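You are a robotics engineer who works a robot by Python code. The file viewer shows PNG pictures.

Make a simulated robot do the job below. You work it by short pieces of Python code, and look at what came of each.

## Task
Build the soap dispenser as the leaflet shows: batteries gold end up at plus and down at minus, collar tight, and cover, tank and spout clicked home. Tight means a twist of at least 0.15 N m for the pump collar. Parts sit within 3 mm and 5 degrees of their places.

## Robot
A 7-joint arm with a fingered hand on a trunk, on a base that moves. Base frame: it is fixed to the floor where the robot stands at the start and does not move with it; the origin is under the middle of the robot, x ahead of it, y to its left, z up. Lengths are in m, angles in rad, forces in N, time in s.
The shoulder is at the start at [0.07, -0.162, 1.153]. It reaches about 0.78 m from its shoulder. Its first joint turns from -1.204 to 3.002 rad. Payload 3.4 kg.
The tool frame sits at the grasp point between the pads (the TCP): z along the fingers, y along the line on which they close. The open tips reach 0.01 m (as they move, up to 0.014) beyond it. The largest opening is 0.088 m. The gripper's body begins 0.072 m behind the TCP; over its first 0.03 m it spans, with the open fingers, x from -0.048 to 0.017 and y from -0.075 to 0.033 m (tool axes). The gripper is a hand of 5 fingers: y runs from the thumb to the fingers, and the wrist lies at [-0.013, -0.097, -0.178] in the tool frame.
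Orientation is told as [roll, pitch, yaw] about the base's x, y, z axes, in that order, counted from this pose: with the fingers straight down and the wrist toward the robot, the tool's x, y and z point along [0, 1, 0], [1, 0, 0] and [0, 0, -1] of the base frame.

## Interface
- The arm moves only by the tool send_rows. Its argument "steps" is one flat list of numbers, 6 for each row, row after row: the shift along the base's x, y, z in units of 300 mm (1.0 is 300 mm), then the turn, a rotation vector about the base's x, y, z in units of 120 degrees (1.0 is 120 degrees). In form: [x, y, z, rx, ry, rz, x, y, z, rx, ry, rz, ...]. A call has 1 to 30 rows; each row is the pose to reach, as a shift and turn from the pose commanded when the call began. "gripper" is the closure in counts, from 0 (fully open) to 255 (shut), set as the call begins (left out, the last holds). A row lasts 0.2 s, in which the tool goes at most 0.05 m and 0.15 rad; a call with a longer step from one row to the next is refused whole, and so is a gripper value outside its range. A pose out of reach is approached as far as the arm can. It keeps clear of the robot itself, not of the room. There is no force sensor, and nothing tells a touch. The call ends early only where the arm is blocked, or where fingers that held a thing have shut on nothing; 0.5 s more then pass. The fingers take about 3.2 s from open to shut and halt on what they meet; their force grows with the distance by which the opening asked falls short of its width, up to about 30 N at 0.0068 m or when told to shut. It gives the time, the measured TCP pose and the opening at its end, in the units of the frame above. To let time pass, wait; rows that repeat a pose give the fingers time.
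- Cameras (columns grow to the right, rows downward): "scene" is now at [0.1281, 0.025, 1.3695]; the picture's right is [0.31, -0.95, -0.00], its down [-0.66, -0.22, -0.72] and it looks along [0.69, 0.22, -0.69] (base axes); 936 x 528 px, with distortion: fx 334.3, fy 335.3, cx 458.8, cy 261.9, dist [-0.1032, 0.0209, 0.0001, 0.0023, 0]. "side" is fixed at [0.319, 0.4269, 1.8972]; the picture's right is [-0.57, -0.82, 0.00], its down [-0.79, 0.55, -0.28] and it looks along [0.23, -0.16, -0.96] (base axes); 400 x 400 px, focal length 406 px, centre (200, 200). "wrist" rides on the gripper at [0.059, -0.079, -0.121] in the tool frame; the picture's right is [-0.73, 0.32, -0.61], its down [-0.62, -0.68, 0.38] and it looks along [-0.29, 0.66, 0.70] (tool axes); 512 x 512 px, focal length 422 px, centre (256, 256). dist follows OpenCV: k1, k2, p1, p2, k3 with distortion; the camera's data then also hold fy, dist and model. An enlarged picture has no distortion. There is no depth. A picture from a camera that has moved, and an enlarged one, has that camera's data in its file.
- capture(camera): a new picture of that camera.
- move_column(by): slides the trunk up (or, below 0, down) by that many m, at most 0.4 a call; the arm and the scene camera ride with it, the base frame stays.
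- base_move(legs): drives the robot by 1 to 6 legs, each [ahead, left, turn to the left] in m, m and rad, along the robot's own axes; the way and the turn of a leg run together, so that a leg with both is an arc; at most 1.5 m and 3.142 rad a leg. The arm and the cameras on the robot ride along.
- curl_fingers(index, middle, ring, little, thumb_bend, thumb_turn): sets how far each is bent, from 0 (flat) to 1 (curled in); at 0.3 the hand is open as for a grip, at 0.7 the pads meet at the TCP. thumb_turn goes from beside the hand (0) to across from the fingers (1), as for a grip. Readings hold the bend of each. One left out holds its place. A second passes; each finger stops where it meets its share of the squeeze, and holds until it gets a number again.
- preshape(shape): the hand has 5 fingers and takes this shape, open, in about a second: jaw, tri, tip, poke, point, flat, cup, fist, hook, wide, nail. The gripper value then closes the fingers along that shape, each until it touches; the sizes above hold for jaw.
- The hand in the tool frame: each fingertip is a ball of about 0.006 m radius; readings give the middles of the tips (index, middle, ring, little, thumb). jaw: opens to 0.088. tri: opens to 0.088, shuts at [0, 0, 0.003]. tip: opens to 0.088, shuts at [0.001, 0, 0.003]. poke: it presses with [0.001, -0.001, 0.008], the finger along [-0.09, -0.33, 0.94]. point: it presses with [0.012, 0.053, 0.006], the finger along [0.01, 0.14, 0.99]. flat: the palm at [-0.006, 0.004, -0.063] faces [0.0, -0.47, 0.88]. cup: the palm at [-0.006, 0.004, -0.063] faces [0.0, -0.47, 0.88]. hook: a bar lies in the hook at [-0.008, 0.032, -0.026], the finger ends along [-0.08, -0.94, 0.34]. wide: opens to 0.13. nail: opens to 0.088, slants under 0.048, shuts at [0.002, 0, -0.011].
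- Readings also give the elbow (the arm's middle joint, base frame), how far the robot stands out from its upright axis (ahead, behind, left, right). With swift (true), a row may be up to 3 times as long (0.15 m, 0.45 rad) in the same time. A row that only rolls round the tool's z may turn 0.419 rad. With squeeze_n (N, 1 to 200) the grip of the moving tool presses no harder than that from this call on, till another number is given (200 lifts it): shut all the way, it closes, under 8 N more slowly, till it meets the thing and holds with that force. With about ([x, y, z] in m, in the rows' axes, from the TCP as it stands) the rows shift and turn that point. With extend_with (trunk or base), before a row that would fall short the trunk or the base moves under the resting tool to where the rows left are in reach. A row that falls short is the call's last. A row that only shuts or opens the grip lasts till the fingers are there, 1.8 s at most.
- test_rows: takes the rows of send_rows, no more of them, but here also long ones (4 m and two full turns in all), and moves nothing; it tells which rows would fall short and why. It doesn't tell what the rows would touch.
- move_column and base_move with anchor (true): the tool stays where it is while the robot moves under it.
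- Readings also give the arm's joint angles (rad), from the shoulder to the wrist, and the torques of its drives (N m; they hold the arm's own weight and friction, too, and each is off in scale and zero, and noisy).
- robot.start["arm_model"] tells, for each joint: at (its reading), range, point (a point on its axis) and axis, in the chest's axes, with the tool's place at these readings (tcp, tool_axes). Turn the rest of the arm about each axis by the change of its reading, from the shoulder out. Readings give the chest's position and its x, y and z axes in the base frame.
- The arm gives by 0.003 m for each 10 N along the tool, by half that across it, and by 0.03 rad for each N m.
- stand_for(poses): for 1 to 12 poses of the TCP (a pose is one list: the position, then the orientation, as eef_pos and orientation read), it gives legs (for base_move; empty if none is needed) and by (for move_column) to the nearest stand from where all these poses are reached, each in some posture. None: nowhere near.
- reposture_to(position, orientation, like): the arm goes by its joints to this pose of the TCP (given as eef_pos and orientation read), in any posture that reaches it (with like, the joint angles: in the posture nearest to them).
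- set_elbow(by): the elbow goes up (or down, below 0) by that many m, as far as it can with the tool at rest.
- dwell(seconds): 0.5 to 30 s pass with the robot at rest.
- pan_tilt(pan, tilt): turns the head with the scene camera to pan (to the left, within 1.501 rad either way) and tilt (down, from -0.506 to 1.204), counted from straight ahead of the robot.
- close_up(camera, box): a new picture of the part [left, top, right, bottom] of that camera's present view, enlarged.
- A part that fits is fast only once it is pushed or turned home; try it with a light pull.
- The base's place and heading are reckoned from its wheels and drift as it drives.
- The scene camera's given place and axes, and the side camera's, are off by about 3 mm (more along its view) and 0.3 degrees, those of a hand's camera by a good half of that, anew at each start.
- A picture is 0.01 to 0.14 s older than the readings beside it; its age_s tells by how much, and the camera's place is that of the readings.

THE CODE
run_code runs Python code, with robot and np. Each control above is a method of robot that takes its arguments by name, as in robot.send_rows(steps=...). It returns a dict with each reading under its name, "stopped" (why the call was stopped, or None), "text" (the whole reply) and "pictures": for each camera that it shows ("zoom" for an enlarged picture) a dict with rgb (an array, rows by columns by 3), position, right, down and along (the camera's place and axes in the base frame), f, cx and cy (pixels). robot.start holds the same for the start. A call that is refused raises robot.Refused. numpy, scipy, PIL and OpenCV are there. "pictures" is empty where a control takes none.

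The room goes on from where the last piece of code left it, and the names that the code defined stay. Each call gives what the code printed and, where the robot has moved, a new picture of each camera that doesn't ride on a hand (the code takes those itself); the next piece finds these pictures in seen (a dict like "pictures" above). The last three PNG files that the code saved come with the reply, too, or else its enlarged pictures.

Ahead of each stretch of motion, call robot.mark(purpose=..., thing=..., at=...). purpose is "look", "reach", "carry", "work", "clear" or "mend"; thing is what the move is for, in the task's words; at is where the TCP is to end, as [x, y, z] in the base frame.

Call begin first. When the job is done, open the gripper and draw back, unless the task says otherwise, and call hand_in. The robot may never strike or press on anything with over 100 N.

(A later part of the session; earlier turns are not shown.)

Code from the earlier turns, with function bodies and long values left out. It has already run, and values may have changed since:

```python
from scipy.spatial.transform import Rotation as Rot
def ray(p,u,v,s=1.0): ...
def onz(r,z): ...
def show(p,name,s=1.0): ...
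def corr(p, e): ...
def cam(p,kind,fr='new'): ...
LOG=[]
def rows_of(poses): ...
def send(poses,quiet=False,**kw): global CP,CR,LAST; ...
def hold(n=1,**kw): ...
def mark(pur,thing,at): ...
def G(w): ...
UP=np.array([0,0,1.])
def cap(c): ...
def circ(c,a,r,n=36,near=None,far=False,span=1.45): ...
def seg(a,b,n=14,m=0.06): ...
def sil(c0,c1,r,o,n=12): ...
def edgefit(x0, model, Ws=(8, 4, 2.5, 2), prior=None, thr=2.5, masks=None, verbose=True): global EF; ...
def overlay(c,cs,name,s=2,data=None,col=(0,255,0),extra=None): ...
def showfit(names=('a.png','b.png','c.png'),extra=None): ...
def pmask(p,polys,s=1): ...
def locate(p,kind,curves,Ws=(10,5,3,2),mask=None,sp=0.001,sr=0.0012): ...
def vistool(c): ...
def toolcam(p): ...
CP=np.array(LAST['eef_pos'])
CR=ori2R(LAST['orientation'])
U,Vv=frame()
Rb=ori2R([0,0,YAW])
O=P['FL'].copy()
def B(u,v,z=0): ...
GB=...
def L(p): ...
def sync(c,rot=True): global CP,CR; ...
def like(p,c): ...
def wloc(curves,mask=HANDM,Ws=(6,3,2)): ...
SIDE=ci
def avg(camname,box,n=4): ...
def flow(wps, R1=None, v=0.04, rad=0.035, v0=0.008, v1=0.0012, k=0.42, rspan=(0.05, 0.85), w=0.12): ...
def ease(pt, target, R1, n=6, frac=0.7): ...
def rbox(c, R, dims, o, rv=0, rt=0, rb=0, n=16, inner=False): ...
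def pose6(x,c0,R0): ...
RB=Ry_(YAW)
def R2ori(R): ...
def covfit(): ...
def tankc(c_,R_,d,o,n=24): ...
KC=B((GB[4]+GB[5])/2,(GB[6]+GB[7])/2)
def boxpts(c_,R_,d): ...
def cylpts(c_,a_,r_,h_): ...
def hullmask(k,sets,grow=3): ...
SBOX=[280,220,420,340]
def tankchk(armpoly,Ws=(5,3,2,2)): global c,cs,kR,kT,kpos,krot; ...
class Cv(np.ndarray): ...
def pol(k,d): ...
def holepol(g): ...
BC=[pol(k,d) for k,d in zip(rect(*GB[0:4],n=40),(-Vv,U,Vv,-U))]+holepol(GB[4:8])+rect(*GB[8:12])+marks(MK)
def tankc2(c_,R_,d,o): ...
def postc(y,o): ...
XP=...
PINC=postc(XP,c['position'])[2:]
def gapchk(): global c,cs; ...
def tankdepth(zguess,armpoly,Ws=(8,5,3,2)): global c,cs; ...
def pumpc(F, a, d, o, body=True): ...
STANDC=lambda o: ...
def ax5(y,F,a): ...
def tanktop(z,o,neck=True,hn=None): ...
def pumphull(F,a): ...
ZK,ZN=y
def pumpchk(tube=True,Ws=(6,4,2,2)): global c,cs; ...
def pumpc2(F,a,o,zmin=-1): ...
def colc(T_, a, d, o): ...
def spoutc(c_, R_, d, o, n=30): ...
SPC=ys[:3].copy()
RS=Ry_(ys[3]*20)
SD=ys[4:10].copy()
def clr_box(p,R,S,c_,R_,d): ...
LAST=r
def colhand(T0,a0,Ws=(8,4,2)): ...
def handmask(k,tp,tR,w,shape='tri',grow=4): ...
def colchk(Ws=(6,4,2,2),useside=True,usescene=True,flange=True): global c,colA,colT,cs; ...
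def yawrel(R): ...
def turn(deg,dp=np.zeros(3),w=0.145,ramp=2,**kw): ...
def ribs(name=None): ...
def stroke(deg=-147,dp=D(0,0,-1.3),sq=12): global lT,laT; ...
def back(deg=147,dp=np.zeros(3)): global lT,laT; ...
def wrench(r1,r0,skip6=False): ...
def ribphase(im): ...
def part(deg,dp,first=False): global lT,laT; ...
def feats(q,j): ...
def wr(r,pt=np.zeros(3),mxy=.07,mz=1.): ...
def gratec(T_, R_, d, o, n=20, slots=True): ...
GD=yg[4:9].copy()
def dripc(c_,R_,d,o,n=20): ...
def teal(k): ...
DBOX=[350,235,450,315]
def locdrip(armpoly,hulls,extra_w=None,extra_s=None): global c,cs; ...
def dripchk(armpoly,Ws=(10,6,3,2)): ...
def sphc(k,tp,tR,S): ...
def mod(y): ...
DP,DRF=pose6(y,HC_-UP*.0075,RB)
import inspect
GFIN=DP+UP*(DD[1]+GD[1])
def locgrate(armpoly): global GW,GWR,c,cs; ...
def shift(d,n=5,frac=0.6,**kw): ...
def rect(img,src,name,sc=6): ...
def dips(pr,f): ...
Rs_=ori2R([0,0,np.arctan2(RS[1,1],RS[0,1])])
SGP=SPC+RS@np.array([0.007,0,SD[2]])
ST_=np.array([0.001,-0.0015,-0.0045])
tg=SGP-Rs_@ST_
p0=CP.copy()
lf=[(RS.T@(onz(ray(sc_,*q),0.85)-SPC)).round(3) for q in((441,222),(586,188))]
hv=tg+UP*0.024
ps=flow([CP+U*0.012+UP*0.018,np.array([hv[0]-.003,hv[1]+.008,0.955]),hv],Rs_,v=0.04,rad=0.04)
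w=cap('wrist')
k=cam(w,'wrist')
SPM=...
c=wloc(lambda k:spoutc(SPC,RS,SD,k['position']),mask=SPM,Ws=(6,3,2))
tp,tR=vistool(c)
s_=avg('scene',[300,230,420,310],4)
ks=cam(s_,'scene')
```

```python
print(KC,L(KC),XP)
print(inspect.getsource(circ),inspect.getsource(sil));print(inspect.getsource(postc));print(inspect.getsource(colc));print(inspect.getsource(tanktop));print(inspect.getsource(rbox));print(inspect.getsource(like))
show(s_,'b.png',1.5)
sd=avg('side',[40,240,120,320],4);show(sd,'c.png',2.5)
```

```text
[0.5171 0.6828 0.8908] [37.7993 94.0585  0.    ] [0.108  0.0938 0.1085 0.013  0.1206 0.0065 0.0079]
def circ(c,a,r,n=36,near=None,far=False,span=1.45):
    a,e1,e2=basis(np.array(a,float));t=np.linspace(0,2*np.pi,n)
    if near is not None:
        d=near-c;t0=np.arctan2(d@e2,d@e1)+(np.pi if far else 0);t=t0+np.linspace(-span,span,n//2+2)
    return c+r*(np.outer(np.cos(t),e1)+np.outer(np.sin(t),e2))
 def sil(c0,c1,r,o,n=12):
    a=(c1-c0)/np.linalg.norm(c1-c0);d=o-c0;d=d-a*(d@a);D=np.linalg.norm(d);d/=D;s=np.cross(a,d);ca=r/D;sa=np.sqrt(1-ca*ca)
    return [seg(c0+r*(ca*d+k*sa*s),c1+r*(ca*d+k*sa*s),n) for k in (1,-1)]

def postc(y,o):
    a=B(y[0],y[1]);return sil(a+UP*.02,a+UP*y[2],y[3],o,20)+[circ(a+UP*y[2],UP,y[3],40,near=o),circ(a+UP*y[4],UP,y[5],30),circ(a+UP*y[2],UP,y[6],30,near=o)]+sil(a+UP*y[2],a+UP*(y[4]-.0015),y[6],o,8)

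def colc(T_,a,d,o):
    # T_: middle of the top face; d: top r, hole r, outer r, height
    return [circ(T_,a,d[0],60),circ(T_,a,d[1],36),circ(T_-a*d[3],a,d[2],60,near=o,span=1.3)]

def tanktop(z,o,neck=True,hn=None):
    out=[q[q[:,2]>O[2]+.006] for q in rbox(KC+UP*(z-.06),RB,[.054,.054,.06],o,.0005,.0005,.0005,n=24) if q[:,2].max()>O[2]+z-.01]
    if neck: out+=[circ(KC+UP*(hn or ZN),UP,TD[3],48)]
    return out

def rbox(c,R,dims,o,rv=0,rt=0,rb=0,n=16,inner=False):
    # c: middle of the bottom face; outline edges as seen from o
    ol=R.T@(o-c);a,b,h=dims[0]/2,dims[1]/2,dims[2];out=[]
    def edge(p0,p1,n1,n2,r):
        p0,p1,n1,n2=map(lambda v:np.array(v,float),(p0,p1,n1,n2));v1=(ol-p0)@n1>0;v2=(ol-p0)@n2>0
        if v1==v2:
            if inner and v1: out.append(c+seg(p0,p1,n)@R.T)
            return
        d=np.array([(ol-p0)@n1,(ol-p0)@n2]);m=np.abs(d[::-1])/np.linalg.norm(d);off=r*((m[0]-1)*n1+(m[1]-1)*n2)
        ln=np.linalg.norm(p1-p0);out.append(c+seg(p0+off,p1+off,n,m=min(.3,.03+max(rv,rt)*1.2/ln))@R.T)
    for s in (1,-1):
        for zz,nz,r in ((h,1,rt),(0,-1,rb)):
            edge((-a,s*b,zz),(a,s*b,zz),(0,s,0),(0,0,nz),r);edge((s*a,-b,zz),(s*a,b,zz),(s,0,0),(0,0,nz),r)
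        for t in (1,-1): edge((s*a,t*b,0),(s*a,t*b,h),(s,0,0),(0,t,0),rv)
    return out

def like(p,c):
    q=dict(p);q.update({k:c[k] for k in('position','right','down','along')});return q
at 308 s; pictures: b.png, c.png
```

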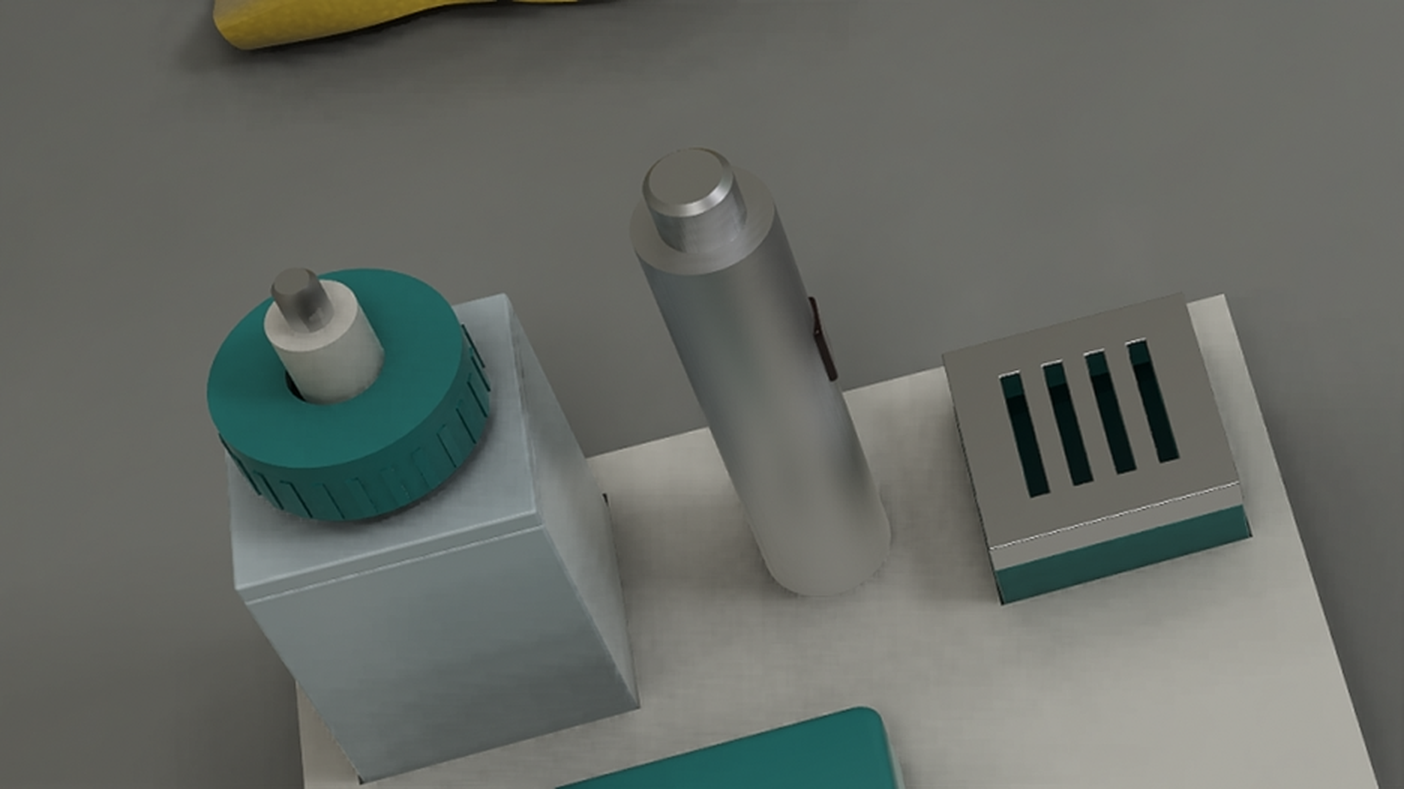

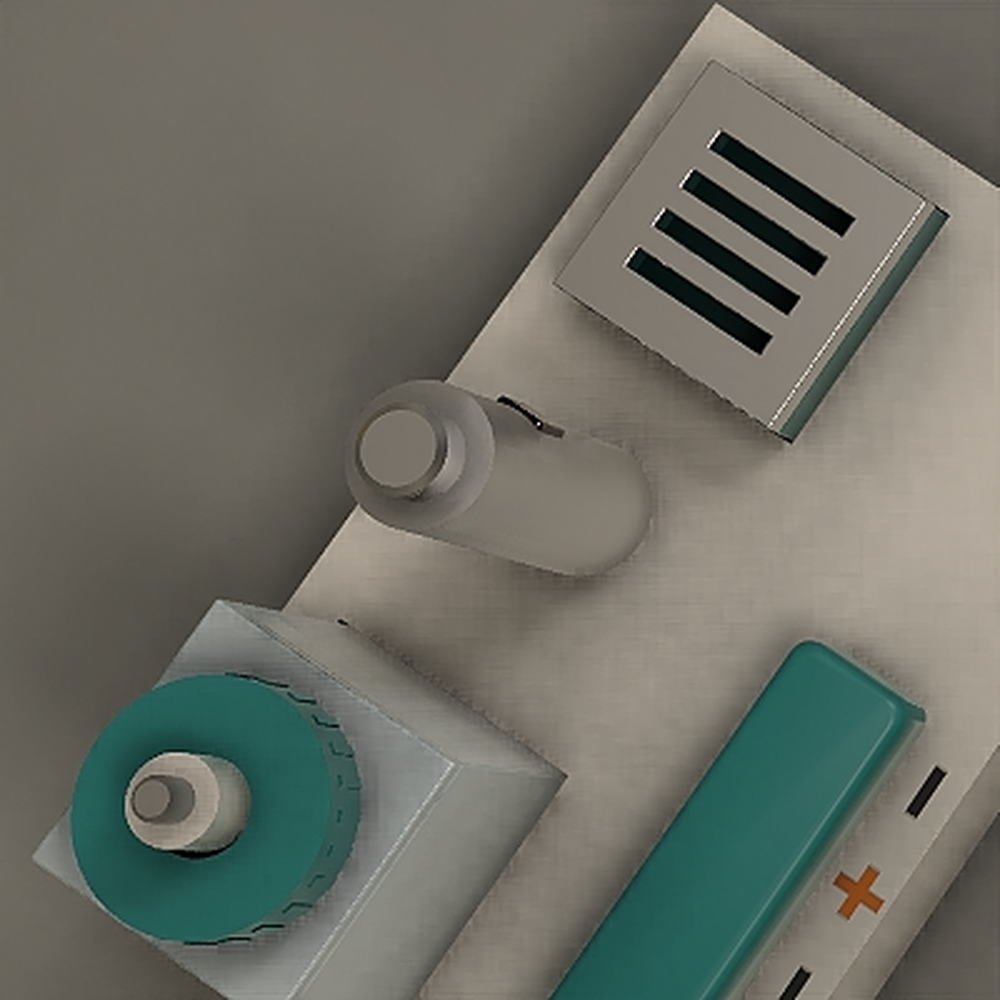

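```python
refs=lambda o:postc(XP,o)+gratec(GFIN,DRF,GD,o)+[pol(seg(B(.069,GB[3]),B(.085,GB[3]),12),Vv),pol(seg(B(GB[1],.02),B(GB[1],.12),20),U)]
cs=locate(s_,'scene',refs(ks['position']),Ws=(6,3,2));kd=like(sd,SIDE)
xd=edgefit(np.zeros(6),lambda x:[(corr(kd,x),refs(kd['position']))],Ws=(4,2,2),prior=lambda x:x/np.array([.0005]*6));print(xd*1000);kd=corr(kd,xd)
def pumpc(y,o):
    a=B(y[0],y[1]);b=B(y[4],y[5])
    return sil(a+UP*.095,a+UP*y[2],.008,o,8)+[circ(a+UP*y[2],UP,.008,40,near=o,span=2.2),circ(a+UP*y[2],UP,.004,24,near=o),circ(a+UP*(y[3]),UP,.0032,24,near=o,far=True,span=.6)]+sil(a+UP*y[2],a+UP*(y[3]-.001),.004,o,8)+[circ(b+UP*y[6],UP,y[7],60)]
y0=np.array([.0378,.094,.1077,.1177,.0378,.094,.093,.022])
yp=edgefit(y0,lambda y:[(q,pumpc(y,q['position'])) for q in(cs,kd)],Ws=(6,3,2,2));print((yp*1000).round(2));showfit(('a.png','b.png'))
```

```text
edgefit n [436] med 0.29 sd [0.53 0.46 0.38 0.64 0.76 0.71]
 loc scene [-0.3  0.3  2.3  0.4 -1.2 -1.2]
edgefit n [403] med 0.26 sd [0.36 0.35 0.45 0.34 0.35 0.47]
[-0.2804 -0.1498 -0.3806  0.2074 -0.4285 -0.089 ]
edgefit n [140, 142] med 0.23 sd [0.07 0.17 0.24 0.22 0.07 0.15 0.2  0.04]
[ 37.96  96.01 105.97 115.84  37.44  95.63  91.41  22.53]
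at 308 s; pictures: a.png, b.png
```

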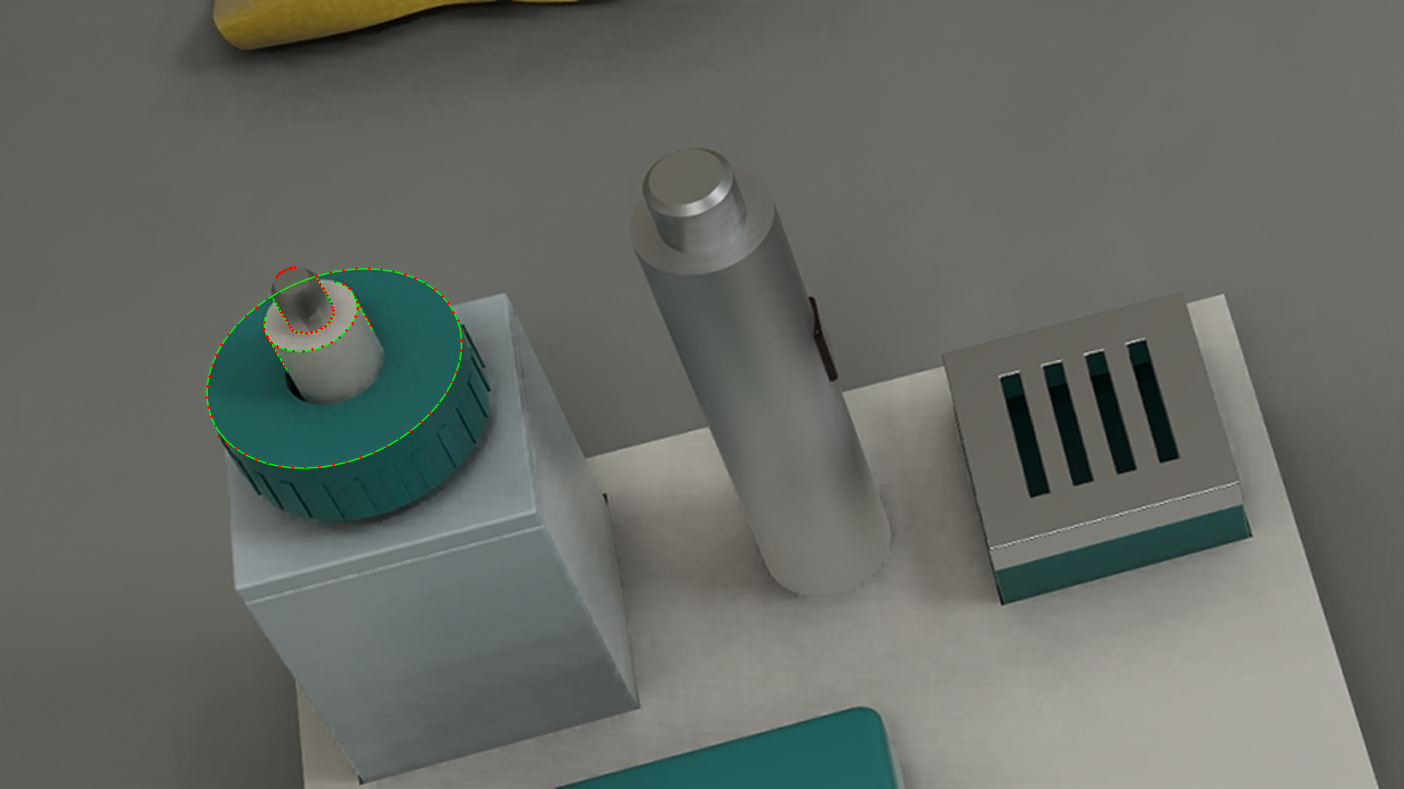

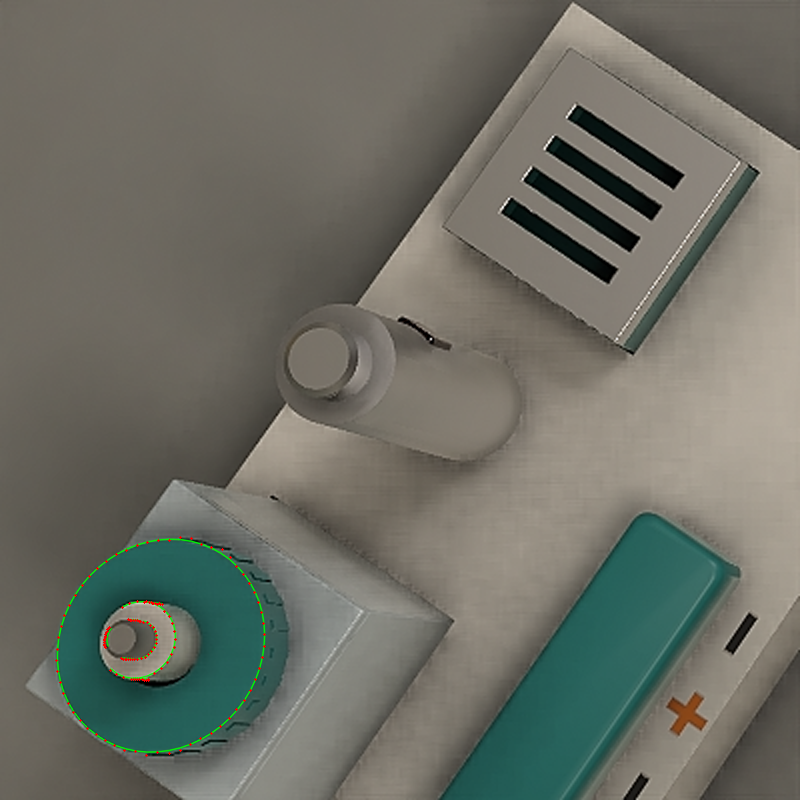

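```python
s2=avg('scene',SBOX,4);k2=cam(s2,'scene')
refs2=lambda o:refs(o)+[BC[0],seg(B(GB[0],.005),B(GB[0],.06),20)]
cs2=locate(s2,'scene',refs2(k2['position']),Ws=(6,3,2),sp=0.002,sr=0.002);showfit(('a.png',),extra=tanktop(ZK,k2['position'],neck=False))
sd2=avg('side',[35,235,150,350],4);kd2=like(sd2,SIDE)
xd=edgefit(np.zeros(6),lambda x:[(corr(kd2,x),refs2(kd2['position']))],Ws=(4,2,2),prior=lambda x:x/np.array([.001]*6));print(xd*1000);kd2=corr(kd2,xd);showfit(('b.png',),extra=tanktop(ZK,kd2['position'],neck=False))
yp=edgefit(y0,lambda y:[(q,pumpc(y,q['position'])) for q in(like(s_,cs2),like(sd,kd2))],Ws=(6,3,2,2));print((yp*1000).round(2))
sync(c,rot=False)
send(ease(ST_,SGP,CR,5,0.5),gripper=G(0.038))
w=cap('wrist');k=cam(w,'wrist');overlay(k,spoutc(SPC,RS,SD,k['position']),'c.png',2)
```

```text
edgefit n [496] med 0.25 sd [0.66 0.65 0.33 0.92 1.01 0.72]
 loc scene [ 1.1  0.7  0.8  0.9 -2.5 -0.8]
edgefit n [498] med 0.25 sd [0.7  0.66 0.66 0.63 0.69 0.82]
[ 0.0942 -0.1003 -0.4228  0.5974 -0.885  -1.6704]
edgefit n [140, 142] med 0.23 sd [0.07 0.17 0.24 0.22 0.07 0.14 0.2  0.04]
[ 38.01  95.4  106.67 116.58  37.48  94.99  92.17  22.56]
sync mm [0.2 0.6 0.3] [ 0.0008 -0.0024 -0.0022]
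t 309.5 cmd [0.797  0.1476 0.8845] err mm [-0.5  1.   0.8] rot [ 0.001 -0.002 -0.003] w 0.0377 tq [11.02, 5.01, 2.19, -0.81, 0.11, 0.4, 0.05]
at 310 s; pictures: scene, side, a.png, b.png, c.png
```

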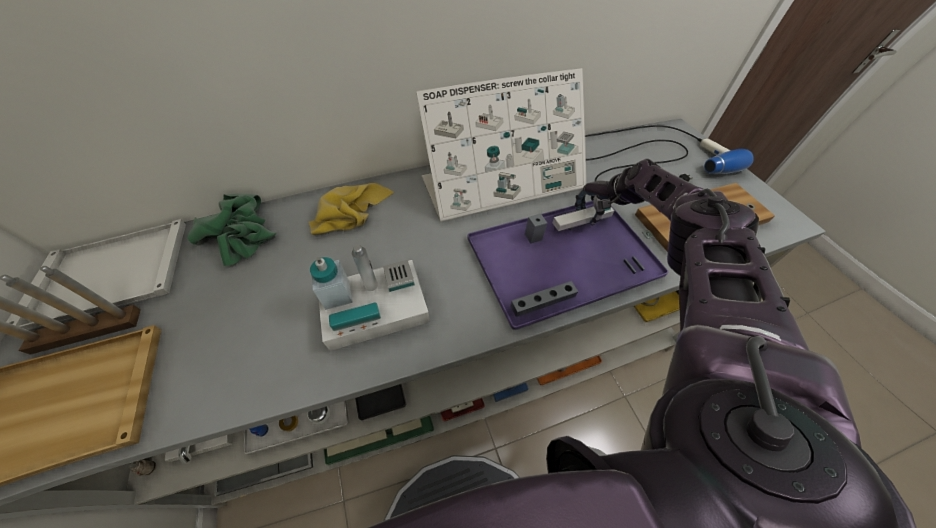

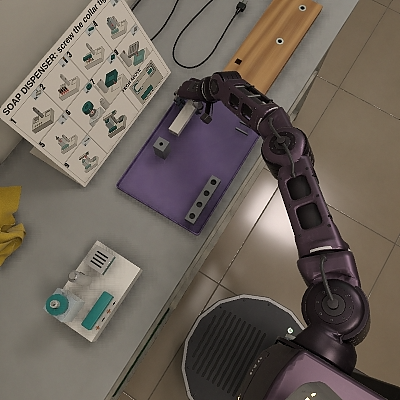

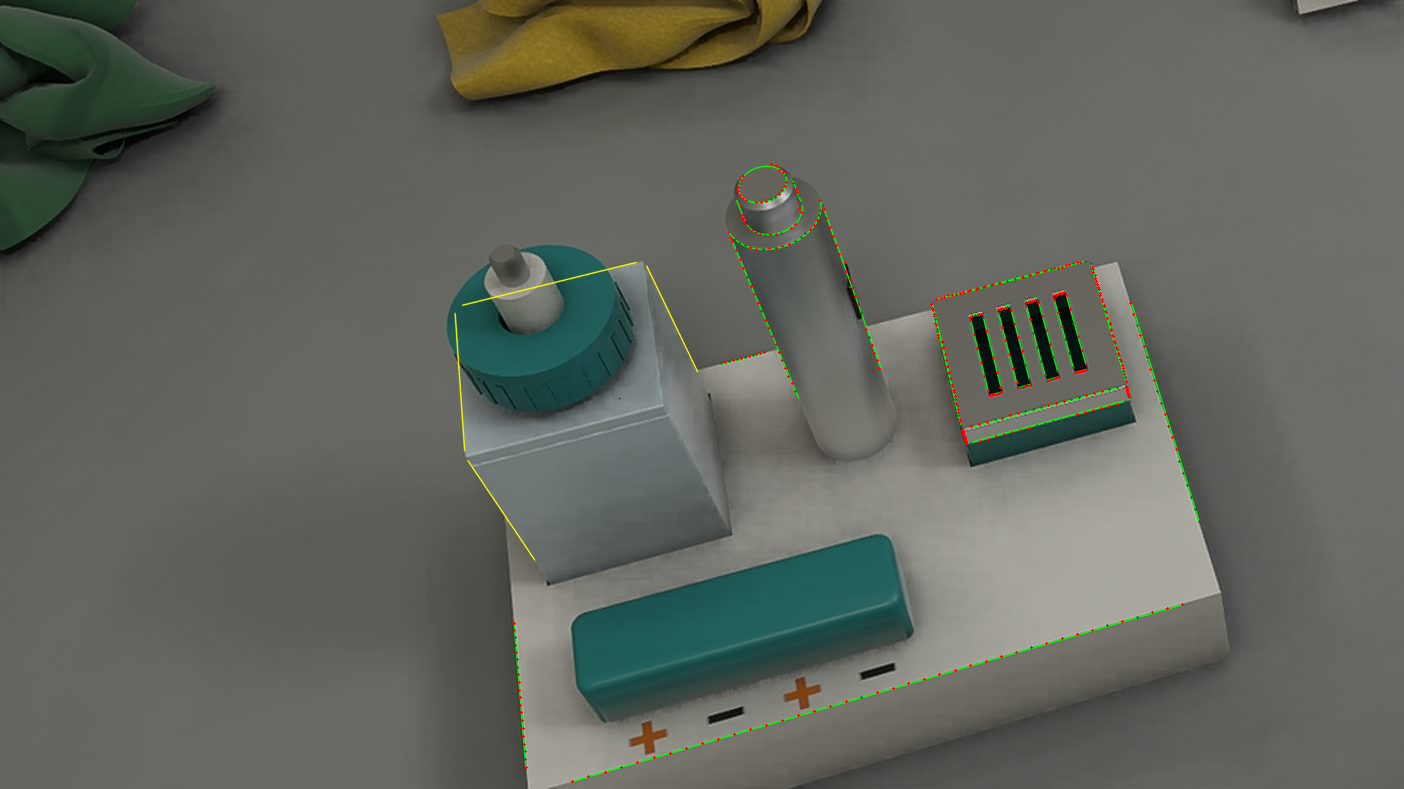

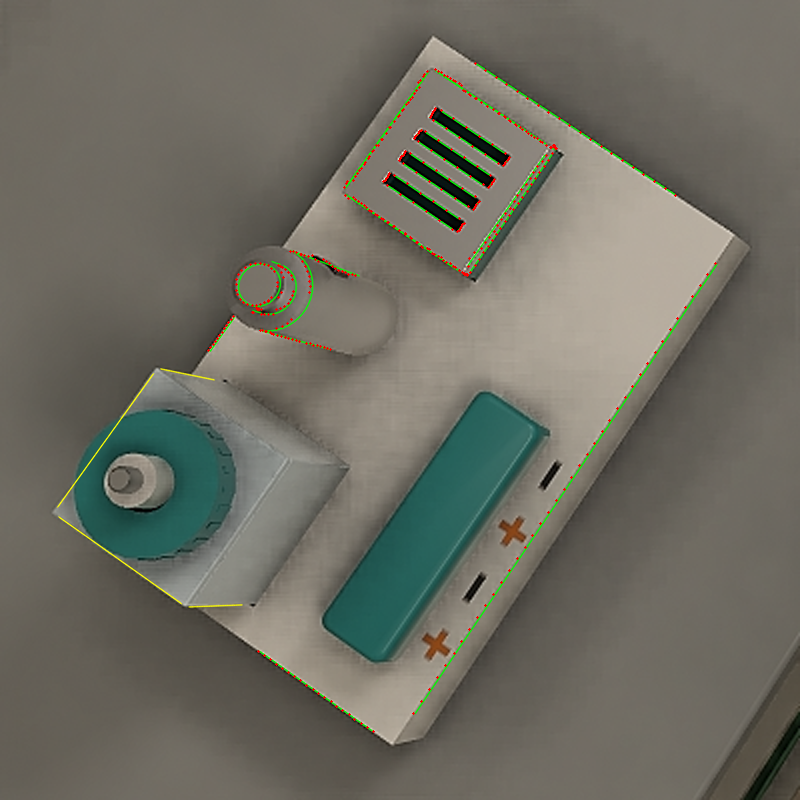

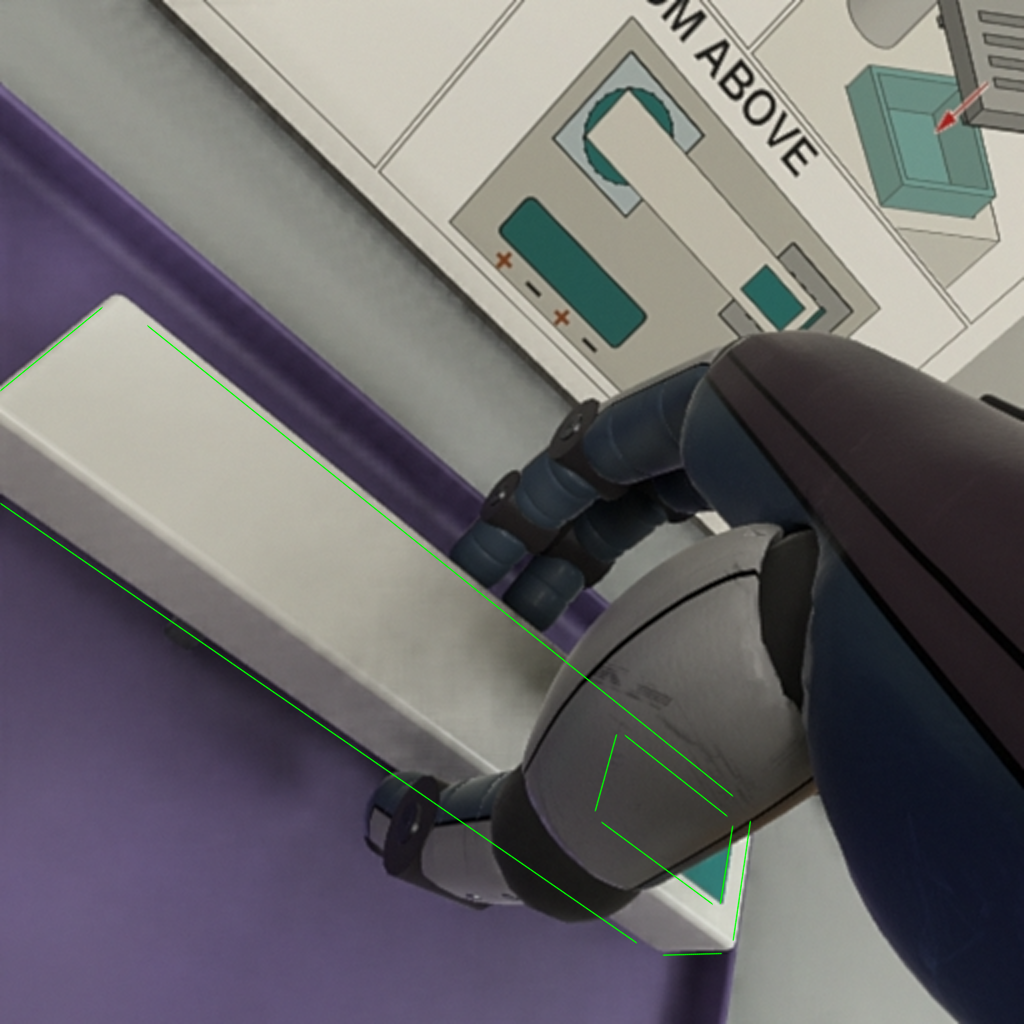

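```python
SPM2=[[(425,560),(455,530),(490,470),(585,395),(720,330),(800,325),(1024,390),(1024,1024),(900,1024),(810,805),(640,895),(590,928),(540,918),(470,915),(385,885),(358,845),(362,800),(400,745),(470,755),(520,755),(545,680),(540,650),(500,615),(450,580)]]
def spoutc2(c_,R_,d,o):
    cv=spoutc(c_,R_,d,o);return cv
def sp_tool(mask=SPM2,x0=None,Ws=(8,4,2,2),sr=.002):
    global SPT,SPR
    w=cap('wrist');kt=toolcam(w);hm=pmask(w,mask,2)
    x=edgefit(np.zeros(6),lambda x:[(kt,spoutc(*pose6(x,SPT,SPR),SD,kt['position']))],Ws=Ws,prior=lambda x:x/np.array([.002]*3+[sr]*3),masks=[hm])
    SPT,SPR=pose6(x,SPT,SPR);print('x',(x*1000).round(2),'grip pt in tool',((SPT+SPR@np.array([.007,0,SD[2]]))*1000).round(2),'rot',Rot.from_matrix(SPR@(Rb.T@RB).T).as_rotvec().round(4))
tp,tR=vistool(k);SPT,SPR=tR.T@(SPC-tp),tR.T@RS
sp_tool(sr=.0001)
gp=SPT+SPR@np.array([.007,0,SD[2]]);d=CR@np.array([0,gp[1]-ST_[1],0]);print(d*1000)
if np.linalg.norm(d)<0.0008:d=d*0
r=send([(CP+d,CR)]*(1 if not d.any() else 4),gripper=G(0.021),squeeze_n=20)
print(r['fingertips'],r['bend'])
sp_tool();showfit(('a.png',))
```

```text
edgefit n [121] med 0.01 sd [0.05 0.08 0.11 0.1  0.08 0.06]
x [ 0.25  0.68 -0.99 -0.    0.07  0.11] grip pt in tool [ 0.95 -1.37 -4.48] rot [ 0.0033 -0.0003 -0.0018]
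[ 0.1228  0.0557 -0.    ]
t 310.8 cmd [0.797  0.1476 0.8845] err mm [-0.6  0.9  0.8] rot [ 0.    -0.001 -0.002] w 0.0234 tq [10.98, 4.73, 2.22, -0.78, 0.1, 0.27, 0.01]
[[0.0071, 0.0175, 0.0031], [-0.0078, 0.018, 0.0027], [-0.0213, -0.0063, -0.0499], [-0.0304, -0.0077, -0.0544], [0.0004, -0.0184, 0.0023]] [0.59, 0.59, 0.98, 0.99, 0.58, 1.0]
edgefit n [126] med 0.01 sd [0.07 0.16 0.22 0.44 0.24 0.14]
x [-0.3  -0.33 -0.04  0.17  0.11  0.56] grip pt in tool [ 0.61 -1.71 -4.51] rot [0.0067 0.0019 0.0093]
at 311 s; pictures: scene, side, a.png
```

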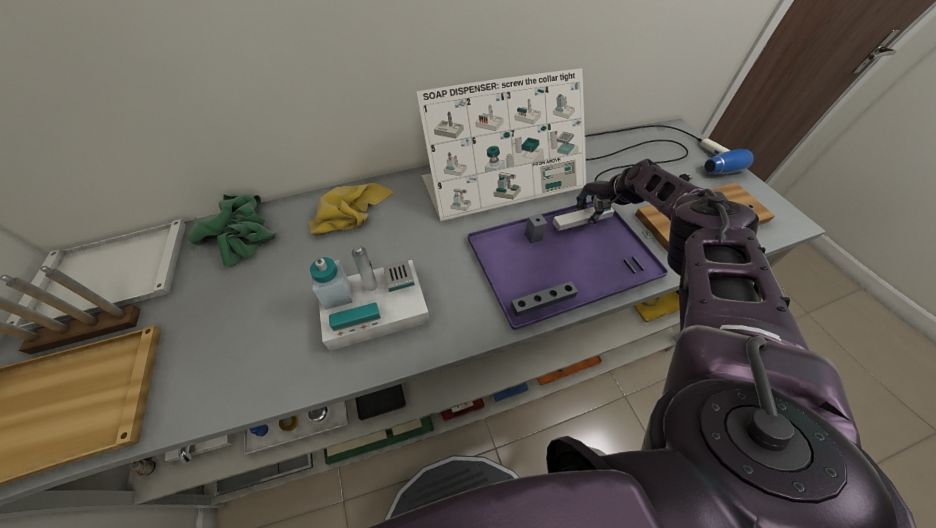

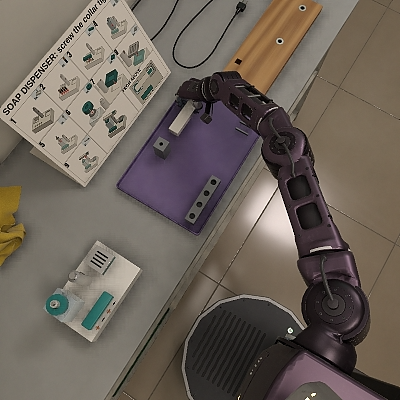

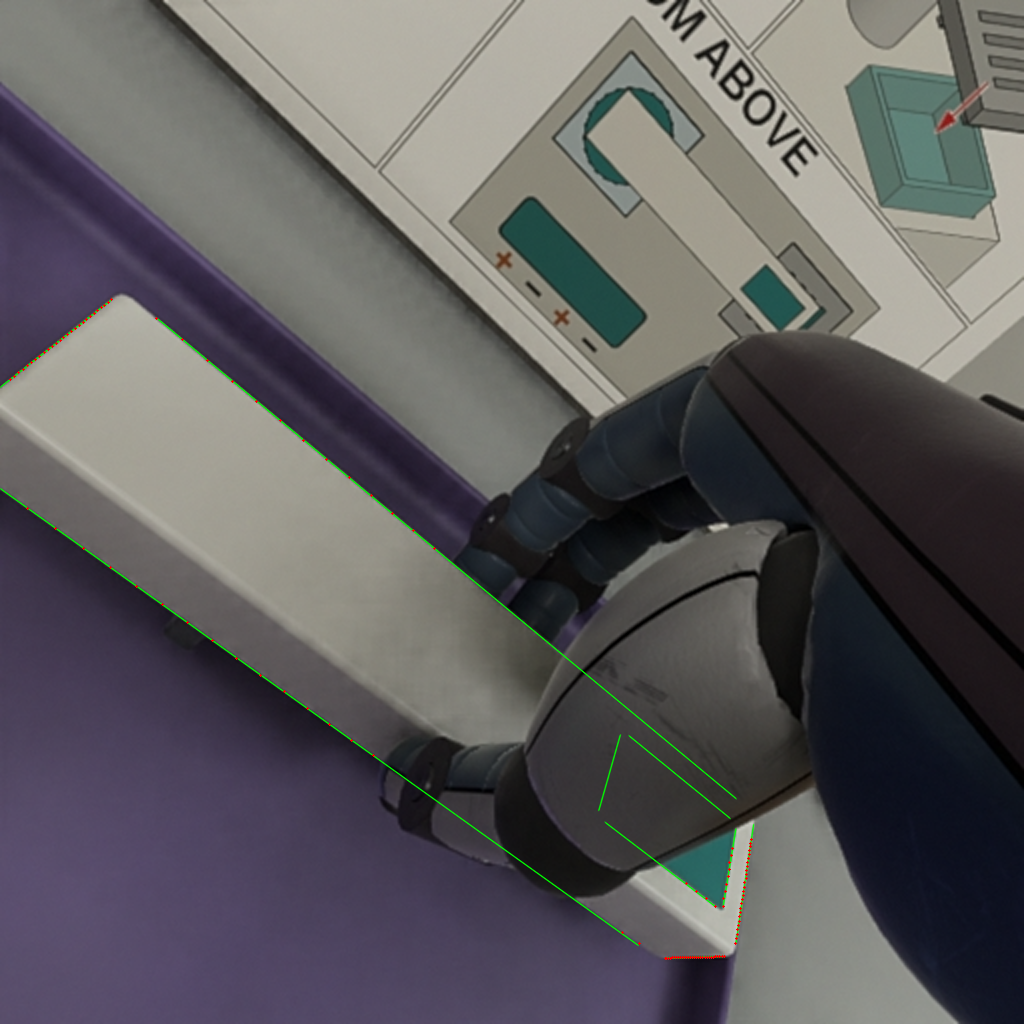

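```python
SFIN=B(0.09995,0.0939)+UP*XP[2]
mark('carry','spout',SFIN-Rb@SPT)
p0=CP.copy();rA=LAST
r=send([(p0+UP*z-Vv*v,CR) for z,v in((.004,0),(.011,0),(.022,0),(.038,.002),(.058,.006),(.075,.012))])
sp_tool();showfit(('a.png',));print(wr(rA),wr(r))
s3=avg('scene',[540,140,660,225],2);show(s3,'b.png',1.4)
```

```text
t 312.5 cmd [0.786  0.1429 0.9595] err mm [-2.4  2.5  1.9] rot [ 0.002 -0.001 -0.004] w 0.0223 tq [9.9, 1.99, 3.8, -1.08, 0.18, 0.46, -0.01]
edgefit n [117] med 0.22 sd [0.09 0.17 0.23 0.52 0.26 0.14]
x [ 0.38 -0.48  0.77  0.2  -0.95 -1.23] grip pt in tool [ 1.37 -1.94 -3.87] rot [ 0.0106 -0.0172 -0.0151]
(array([ 0.66,  1.49, -2.86,  0.04,  0.03, -0.04]), np.float64(0.061)) (array([-0.09,  1.65, -2.83, -0.01, -0.03, -0.04]), np.float64(0.062))
at 313 s; pictures: scene, side, a.png, b.png
```

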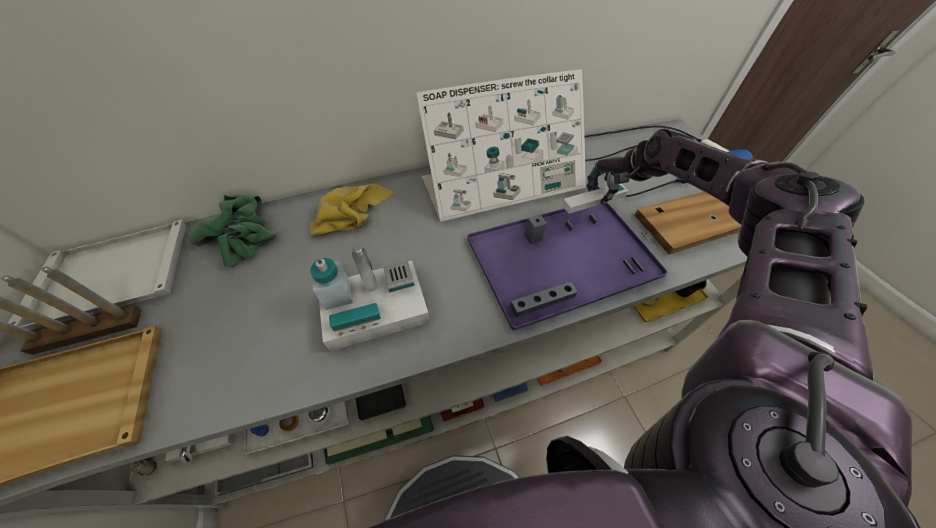

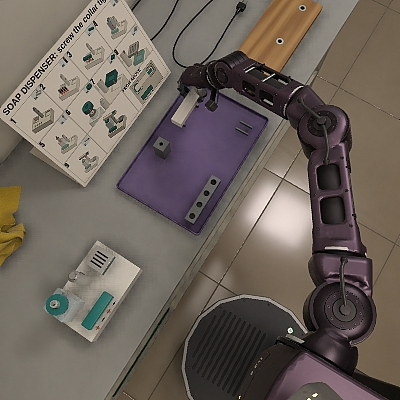

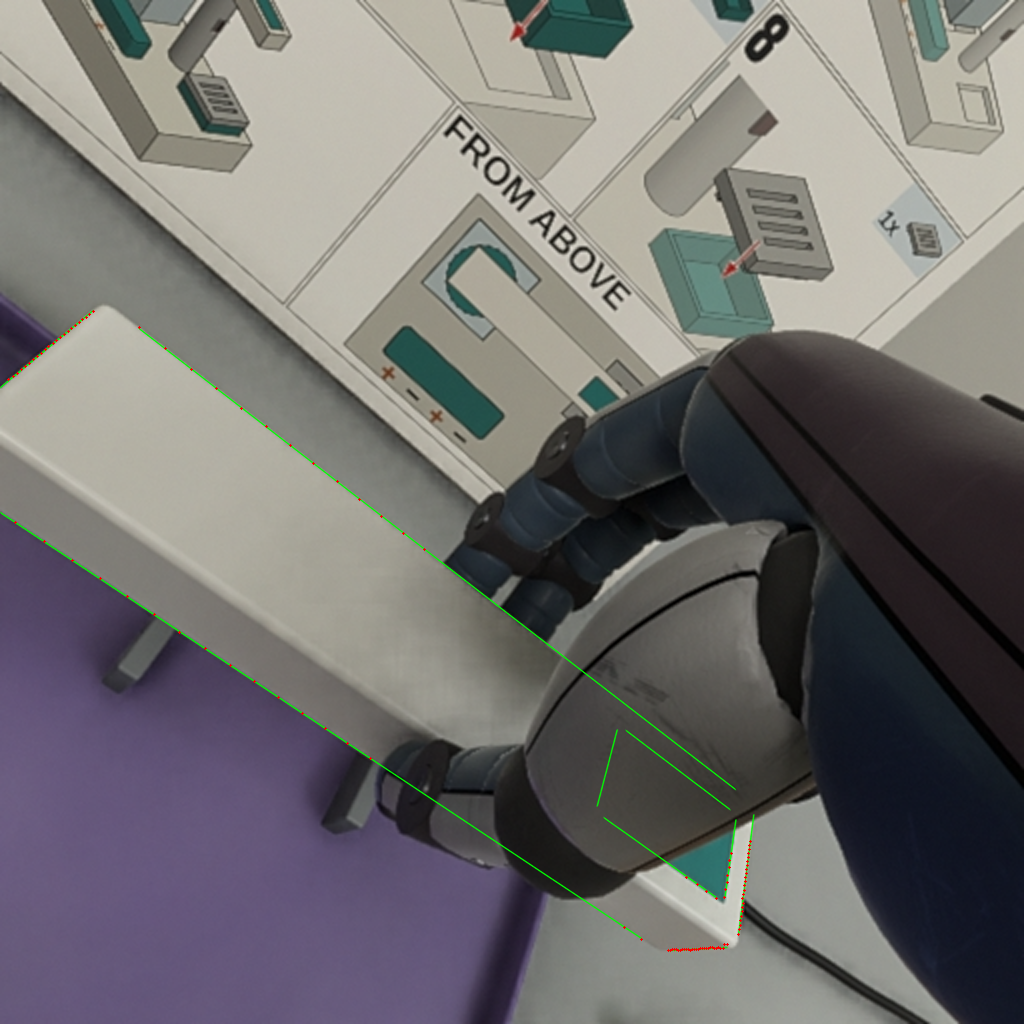

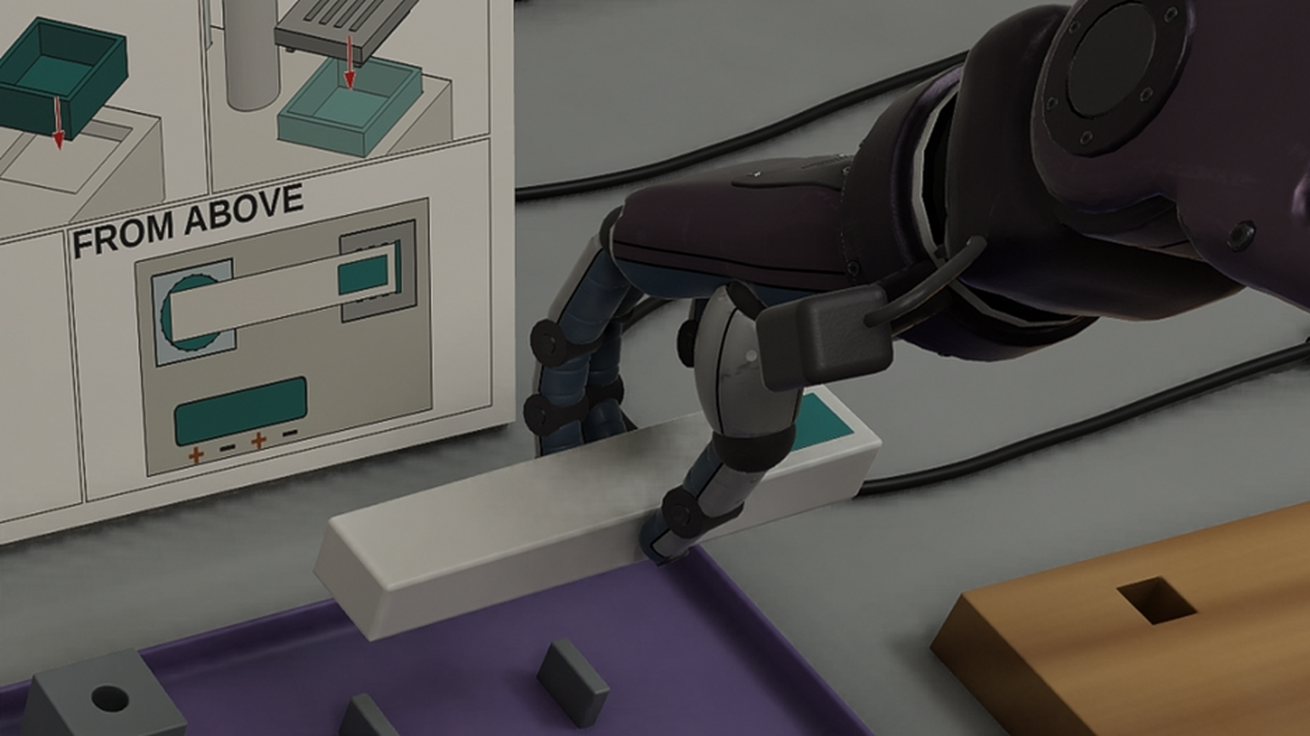

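```python
import time
time.sleep(1.5)
sp_tool()
r=robot.capture(camera='wrist');print(r['time'],r['gripper_width'],r['fingertips'],r['bend'])
```

```text
edgefit n [117] med 0.03 sd [0.09 0.17 0.23 0.53 0.25 0.14]
x [ 0.   -0.    0.01  0.08 -0.01  0.  ] grip pt in tool [ 1.37 -1.91 -3.86] rot [ 0.0122 -0.0174 -0.0151]
Traceback (most recent call last):
  File "code180", line 4, in <module>
    r=robot.capture(camera='wrist');print(r['time'],r['gripper_width'],r['fingertips'],r['bend'])
                                          ~^^^^^^^^
KeyError: 'time'
at 313 s; pictures: none, as the robot has not moved
```

```python
print(r['text'][:300])
yawfix=-0.007  # left end 0.5 mm further back, toward the stem
RF_=Rot.from_rotvec([0,0,yawfix]).as_matrix()@RB
R1=RF_@SPR.T;print(RB.T@Rot.from_matrix(R1@Rb.T).as_rotvec())
PIN0=B(XP[0],XP[1])+UP*XP[2];SOCK=np.array([0.008,0,0])
tgt=PIN0+UP*0.028-R1@(SPT+SPR@SOCK);print(tgt,L(tgt))
zc=tgt[2]+0.022
ps=flow([CP+UP*0.045-Vv*0.02-U*0.01,np.array([*(tgt+U*0.17)[:2],zc]),np.array([*(tgt+U*0.004)[:2],zc]),tgt],R1,v=0.036,rad=0.04)
print(len(ps));print(robot.test_rows(steps=rows_of(ps[:30]))['text'][:300])
for p_,R_ in ps: print(L(p_+R_@SPT).round(0),end=' ')
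for l in LOG[-6:]: print(l[2]['time'],l[2]['gripper_width'],l[2]['fingertips'][:2],l[2]['fingertips'][4])
print([(l[2]['time'],l[2]['gripper_width']) for l in LOG if 0.017<l[2]['gripper_width']<0.024 and l[2].get('shape')=='tri'])
```

```text
taken
[ 0.0123  0.0174 -0.0221]
[0.5465 0.6187 1.0433] [108.2998  95.7177 152.5548]
24
every row is in reach
fingertips at the last pose, as now bent (base frame): [[0.559, 0.634, 1.041], [0.565, 0.62, 1.042], [0.55, 0.598, 1.099], [0.552, 0.588, 1.103], [0.527, 0.613, 1.042]]
[630. 122.  60.] [627. 117.  71.] [617. 110.  87.] [589. 105. 103.] [554. 103. 109.] [519. 102. 115.] [483. 101. 122.] [448. 100. 128.] [412.  98. 134.] [377.  97. 140.] [341.  96. 146.] [306.  95. 152.] [270.  94. 157.] [234.  94. 158.] [198.  94. 159.] [162.  94. 159.] [132.  94. 158.] [115.  94. 154.] [106.  94. 149.] [103.  94. 144.] [101.  94. 141.] [101.  94. 139.] [100.  94. 138.] [100.  94. 137.] 302.2 0.0612 [[0.0072, 0.0358, 0.0024], [-0.0069, 0.036, 0.0025]] [0.0003, -0.0385, 0.0033]
303.2 0.0612 [[0.0072, 0.0358, 0.0024], [-0.0069, 0.036, 0.0025]] [0.0003, -0.0385, 0.0033]
307.6 0.0433 [[0.0067, 0.0277, 0.003], [-0.0073, 0.0282, 0.0027]] [0.0004, -0.028, 0.0023]
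309.5 0.0377 [[0.0068, 0.0246, 0.0022], [-0.0072, 0.0242, 0.0035]] [-0.0011, -0.0255, 0.0024]
310.8 0.0234 [[0.0071, 0.0175, 0.0031], [-0.0078, 0.018, 0.0027]] [0.0004, -0.0184, 0.0023]
312.5 0.0223 [[0.0086, 0.0181, 0.0044], [-0.0063, 0.0179, 0.0034]] [0.0002, -0.02, 0.0021]
[(133.0, 0.0221), (137.6, 0.0222), (139.2, 0.0222), (141.1, 0.0227), (142.2, 0.0229), (143.5, 0.0206), (310.8, 0.0234), (312.5, 0.0223)]
at 313 s; pictures: scene, side
```

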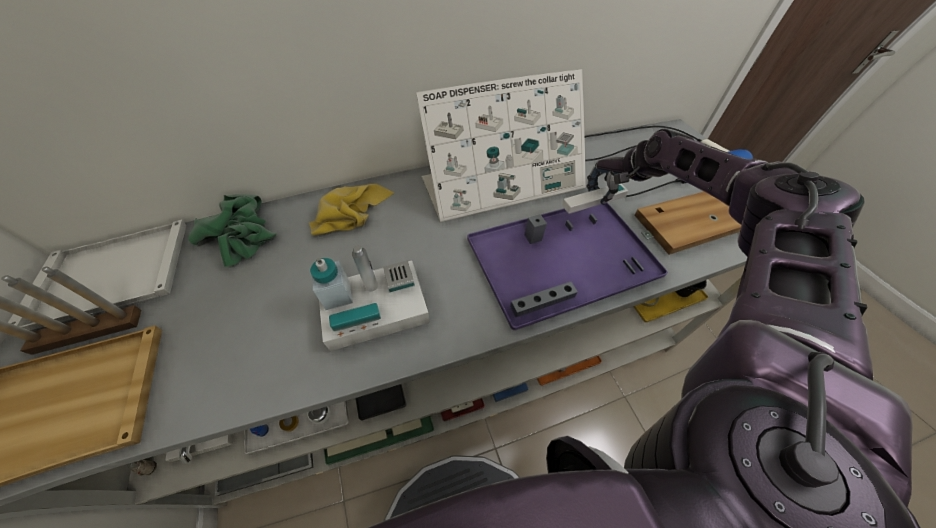

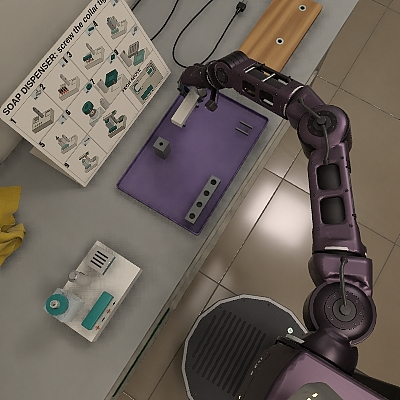

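```python
r=send(ps)
sp_tool();w=cap('wrist');k=cam(w,'wrist');show(w,'a.png',2)
s_=avg('scene',[290,205,420,295],2);show(s_,'b.png',1.4)
sd=avg('side',[30,235,120,325],3);show(sd,'c.png',2.5)
```

```text
t 318.6 cmd [0.5465 0.6187 1.0433] err mm [1.4 1.3 1.6] rot [-0.001  0.002 -0.003] w 0.0229 tq [12.65, 0.28, 4.29, -0.9, -0.61, 0.03, -0.04]
edgefit n [120] med 0.05 sd [0.09 0.17 0.23 0.46 0.26 0.15]
x [-0.69 -0.2  -0.    0.29 -0.56  0.47] grip pt in tool [ 0.9  -2.05 -3.93] rot [ 0.0182 -0.0285 -0.0057]
at 319 s; pictures: scene, side, a.png, b.png, c.png
```

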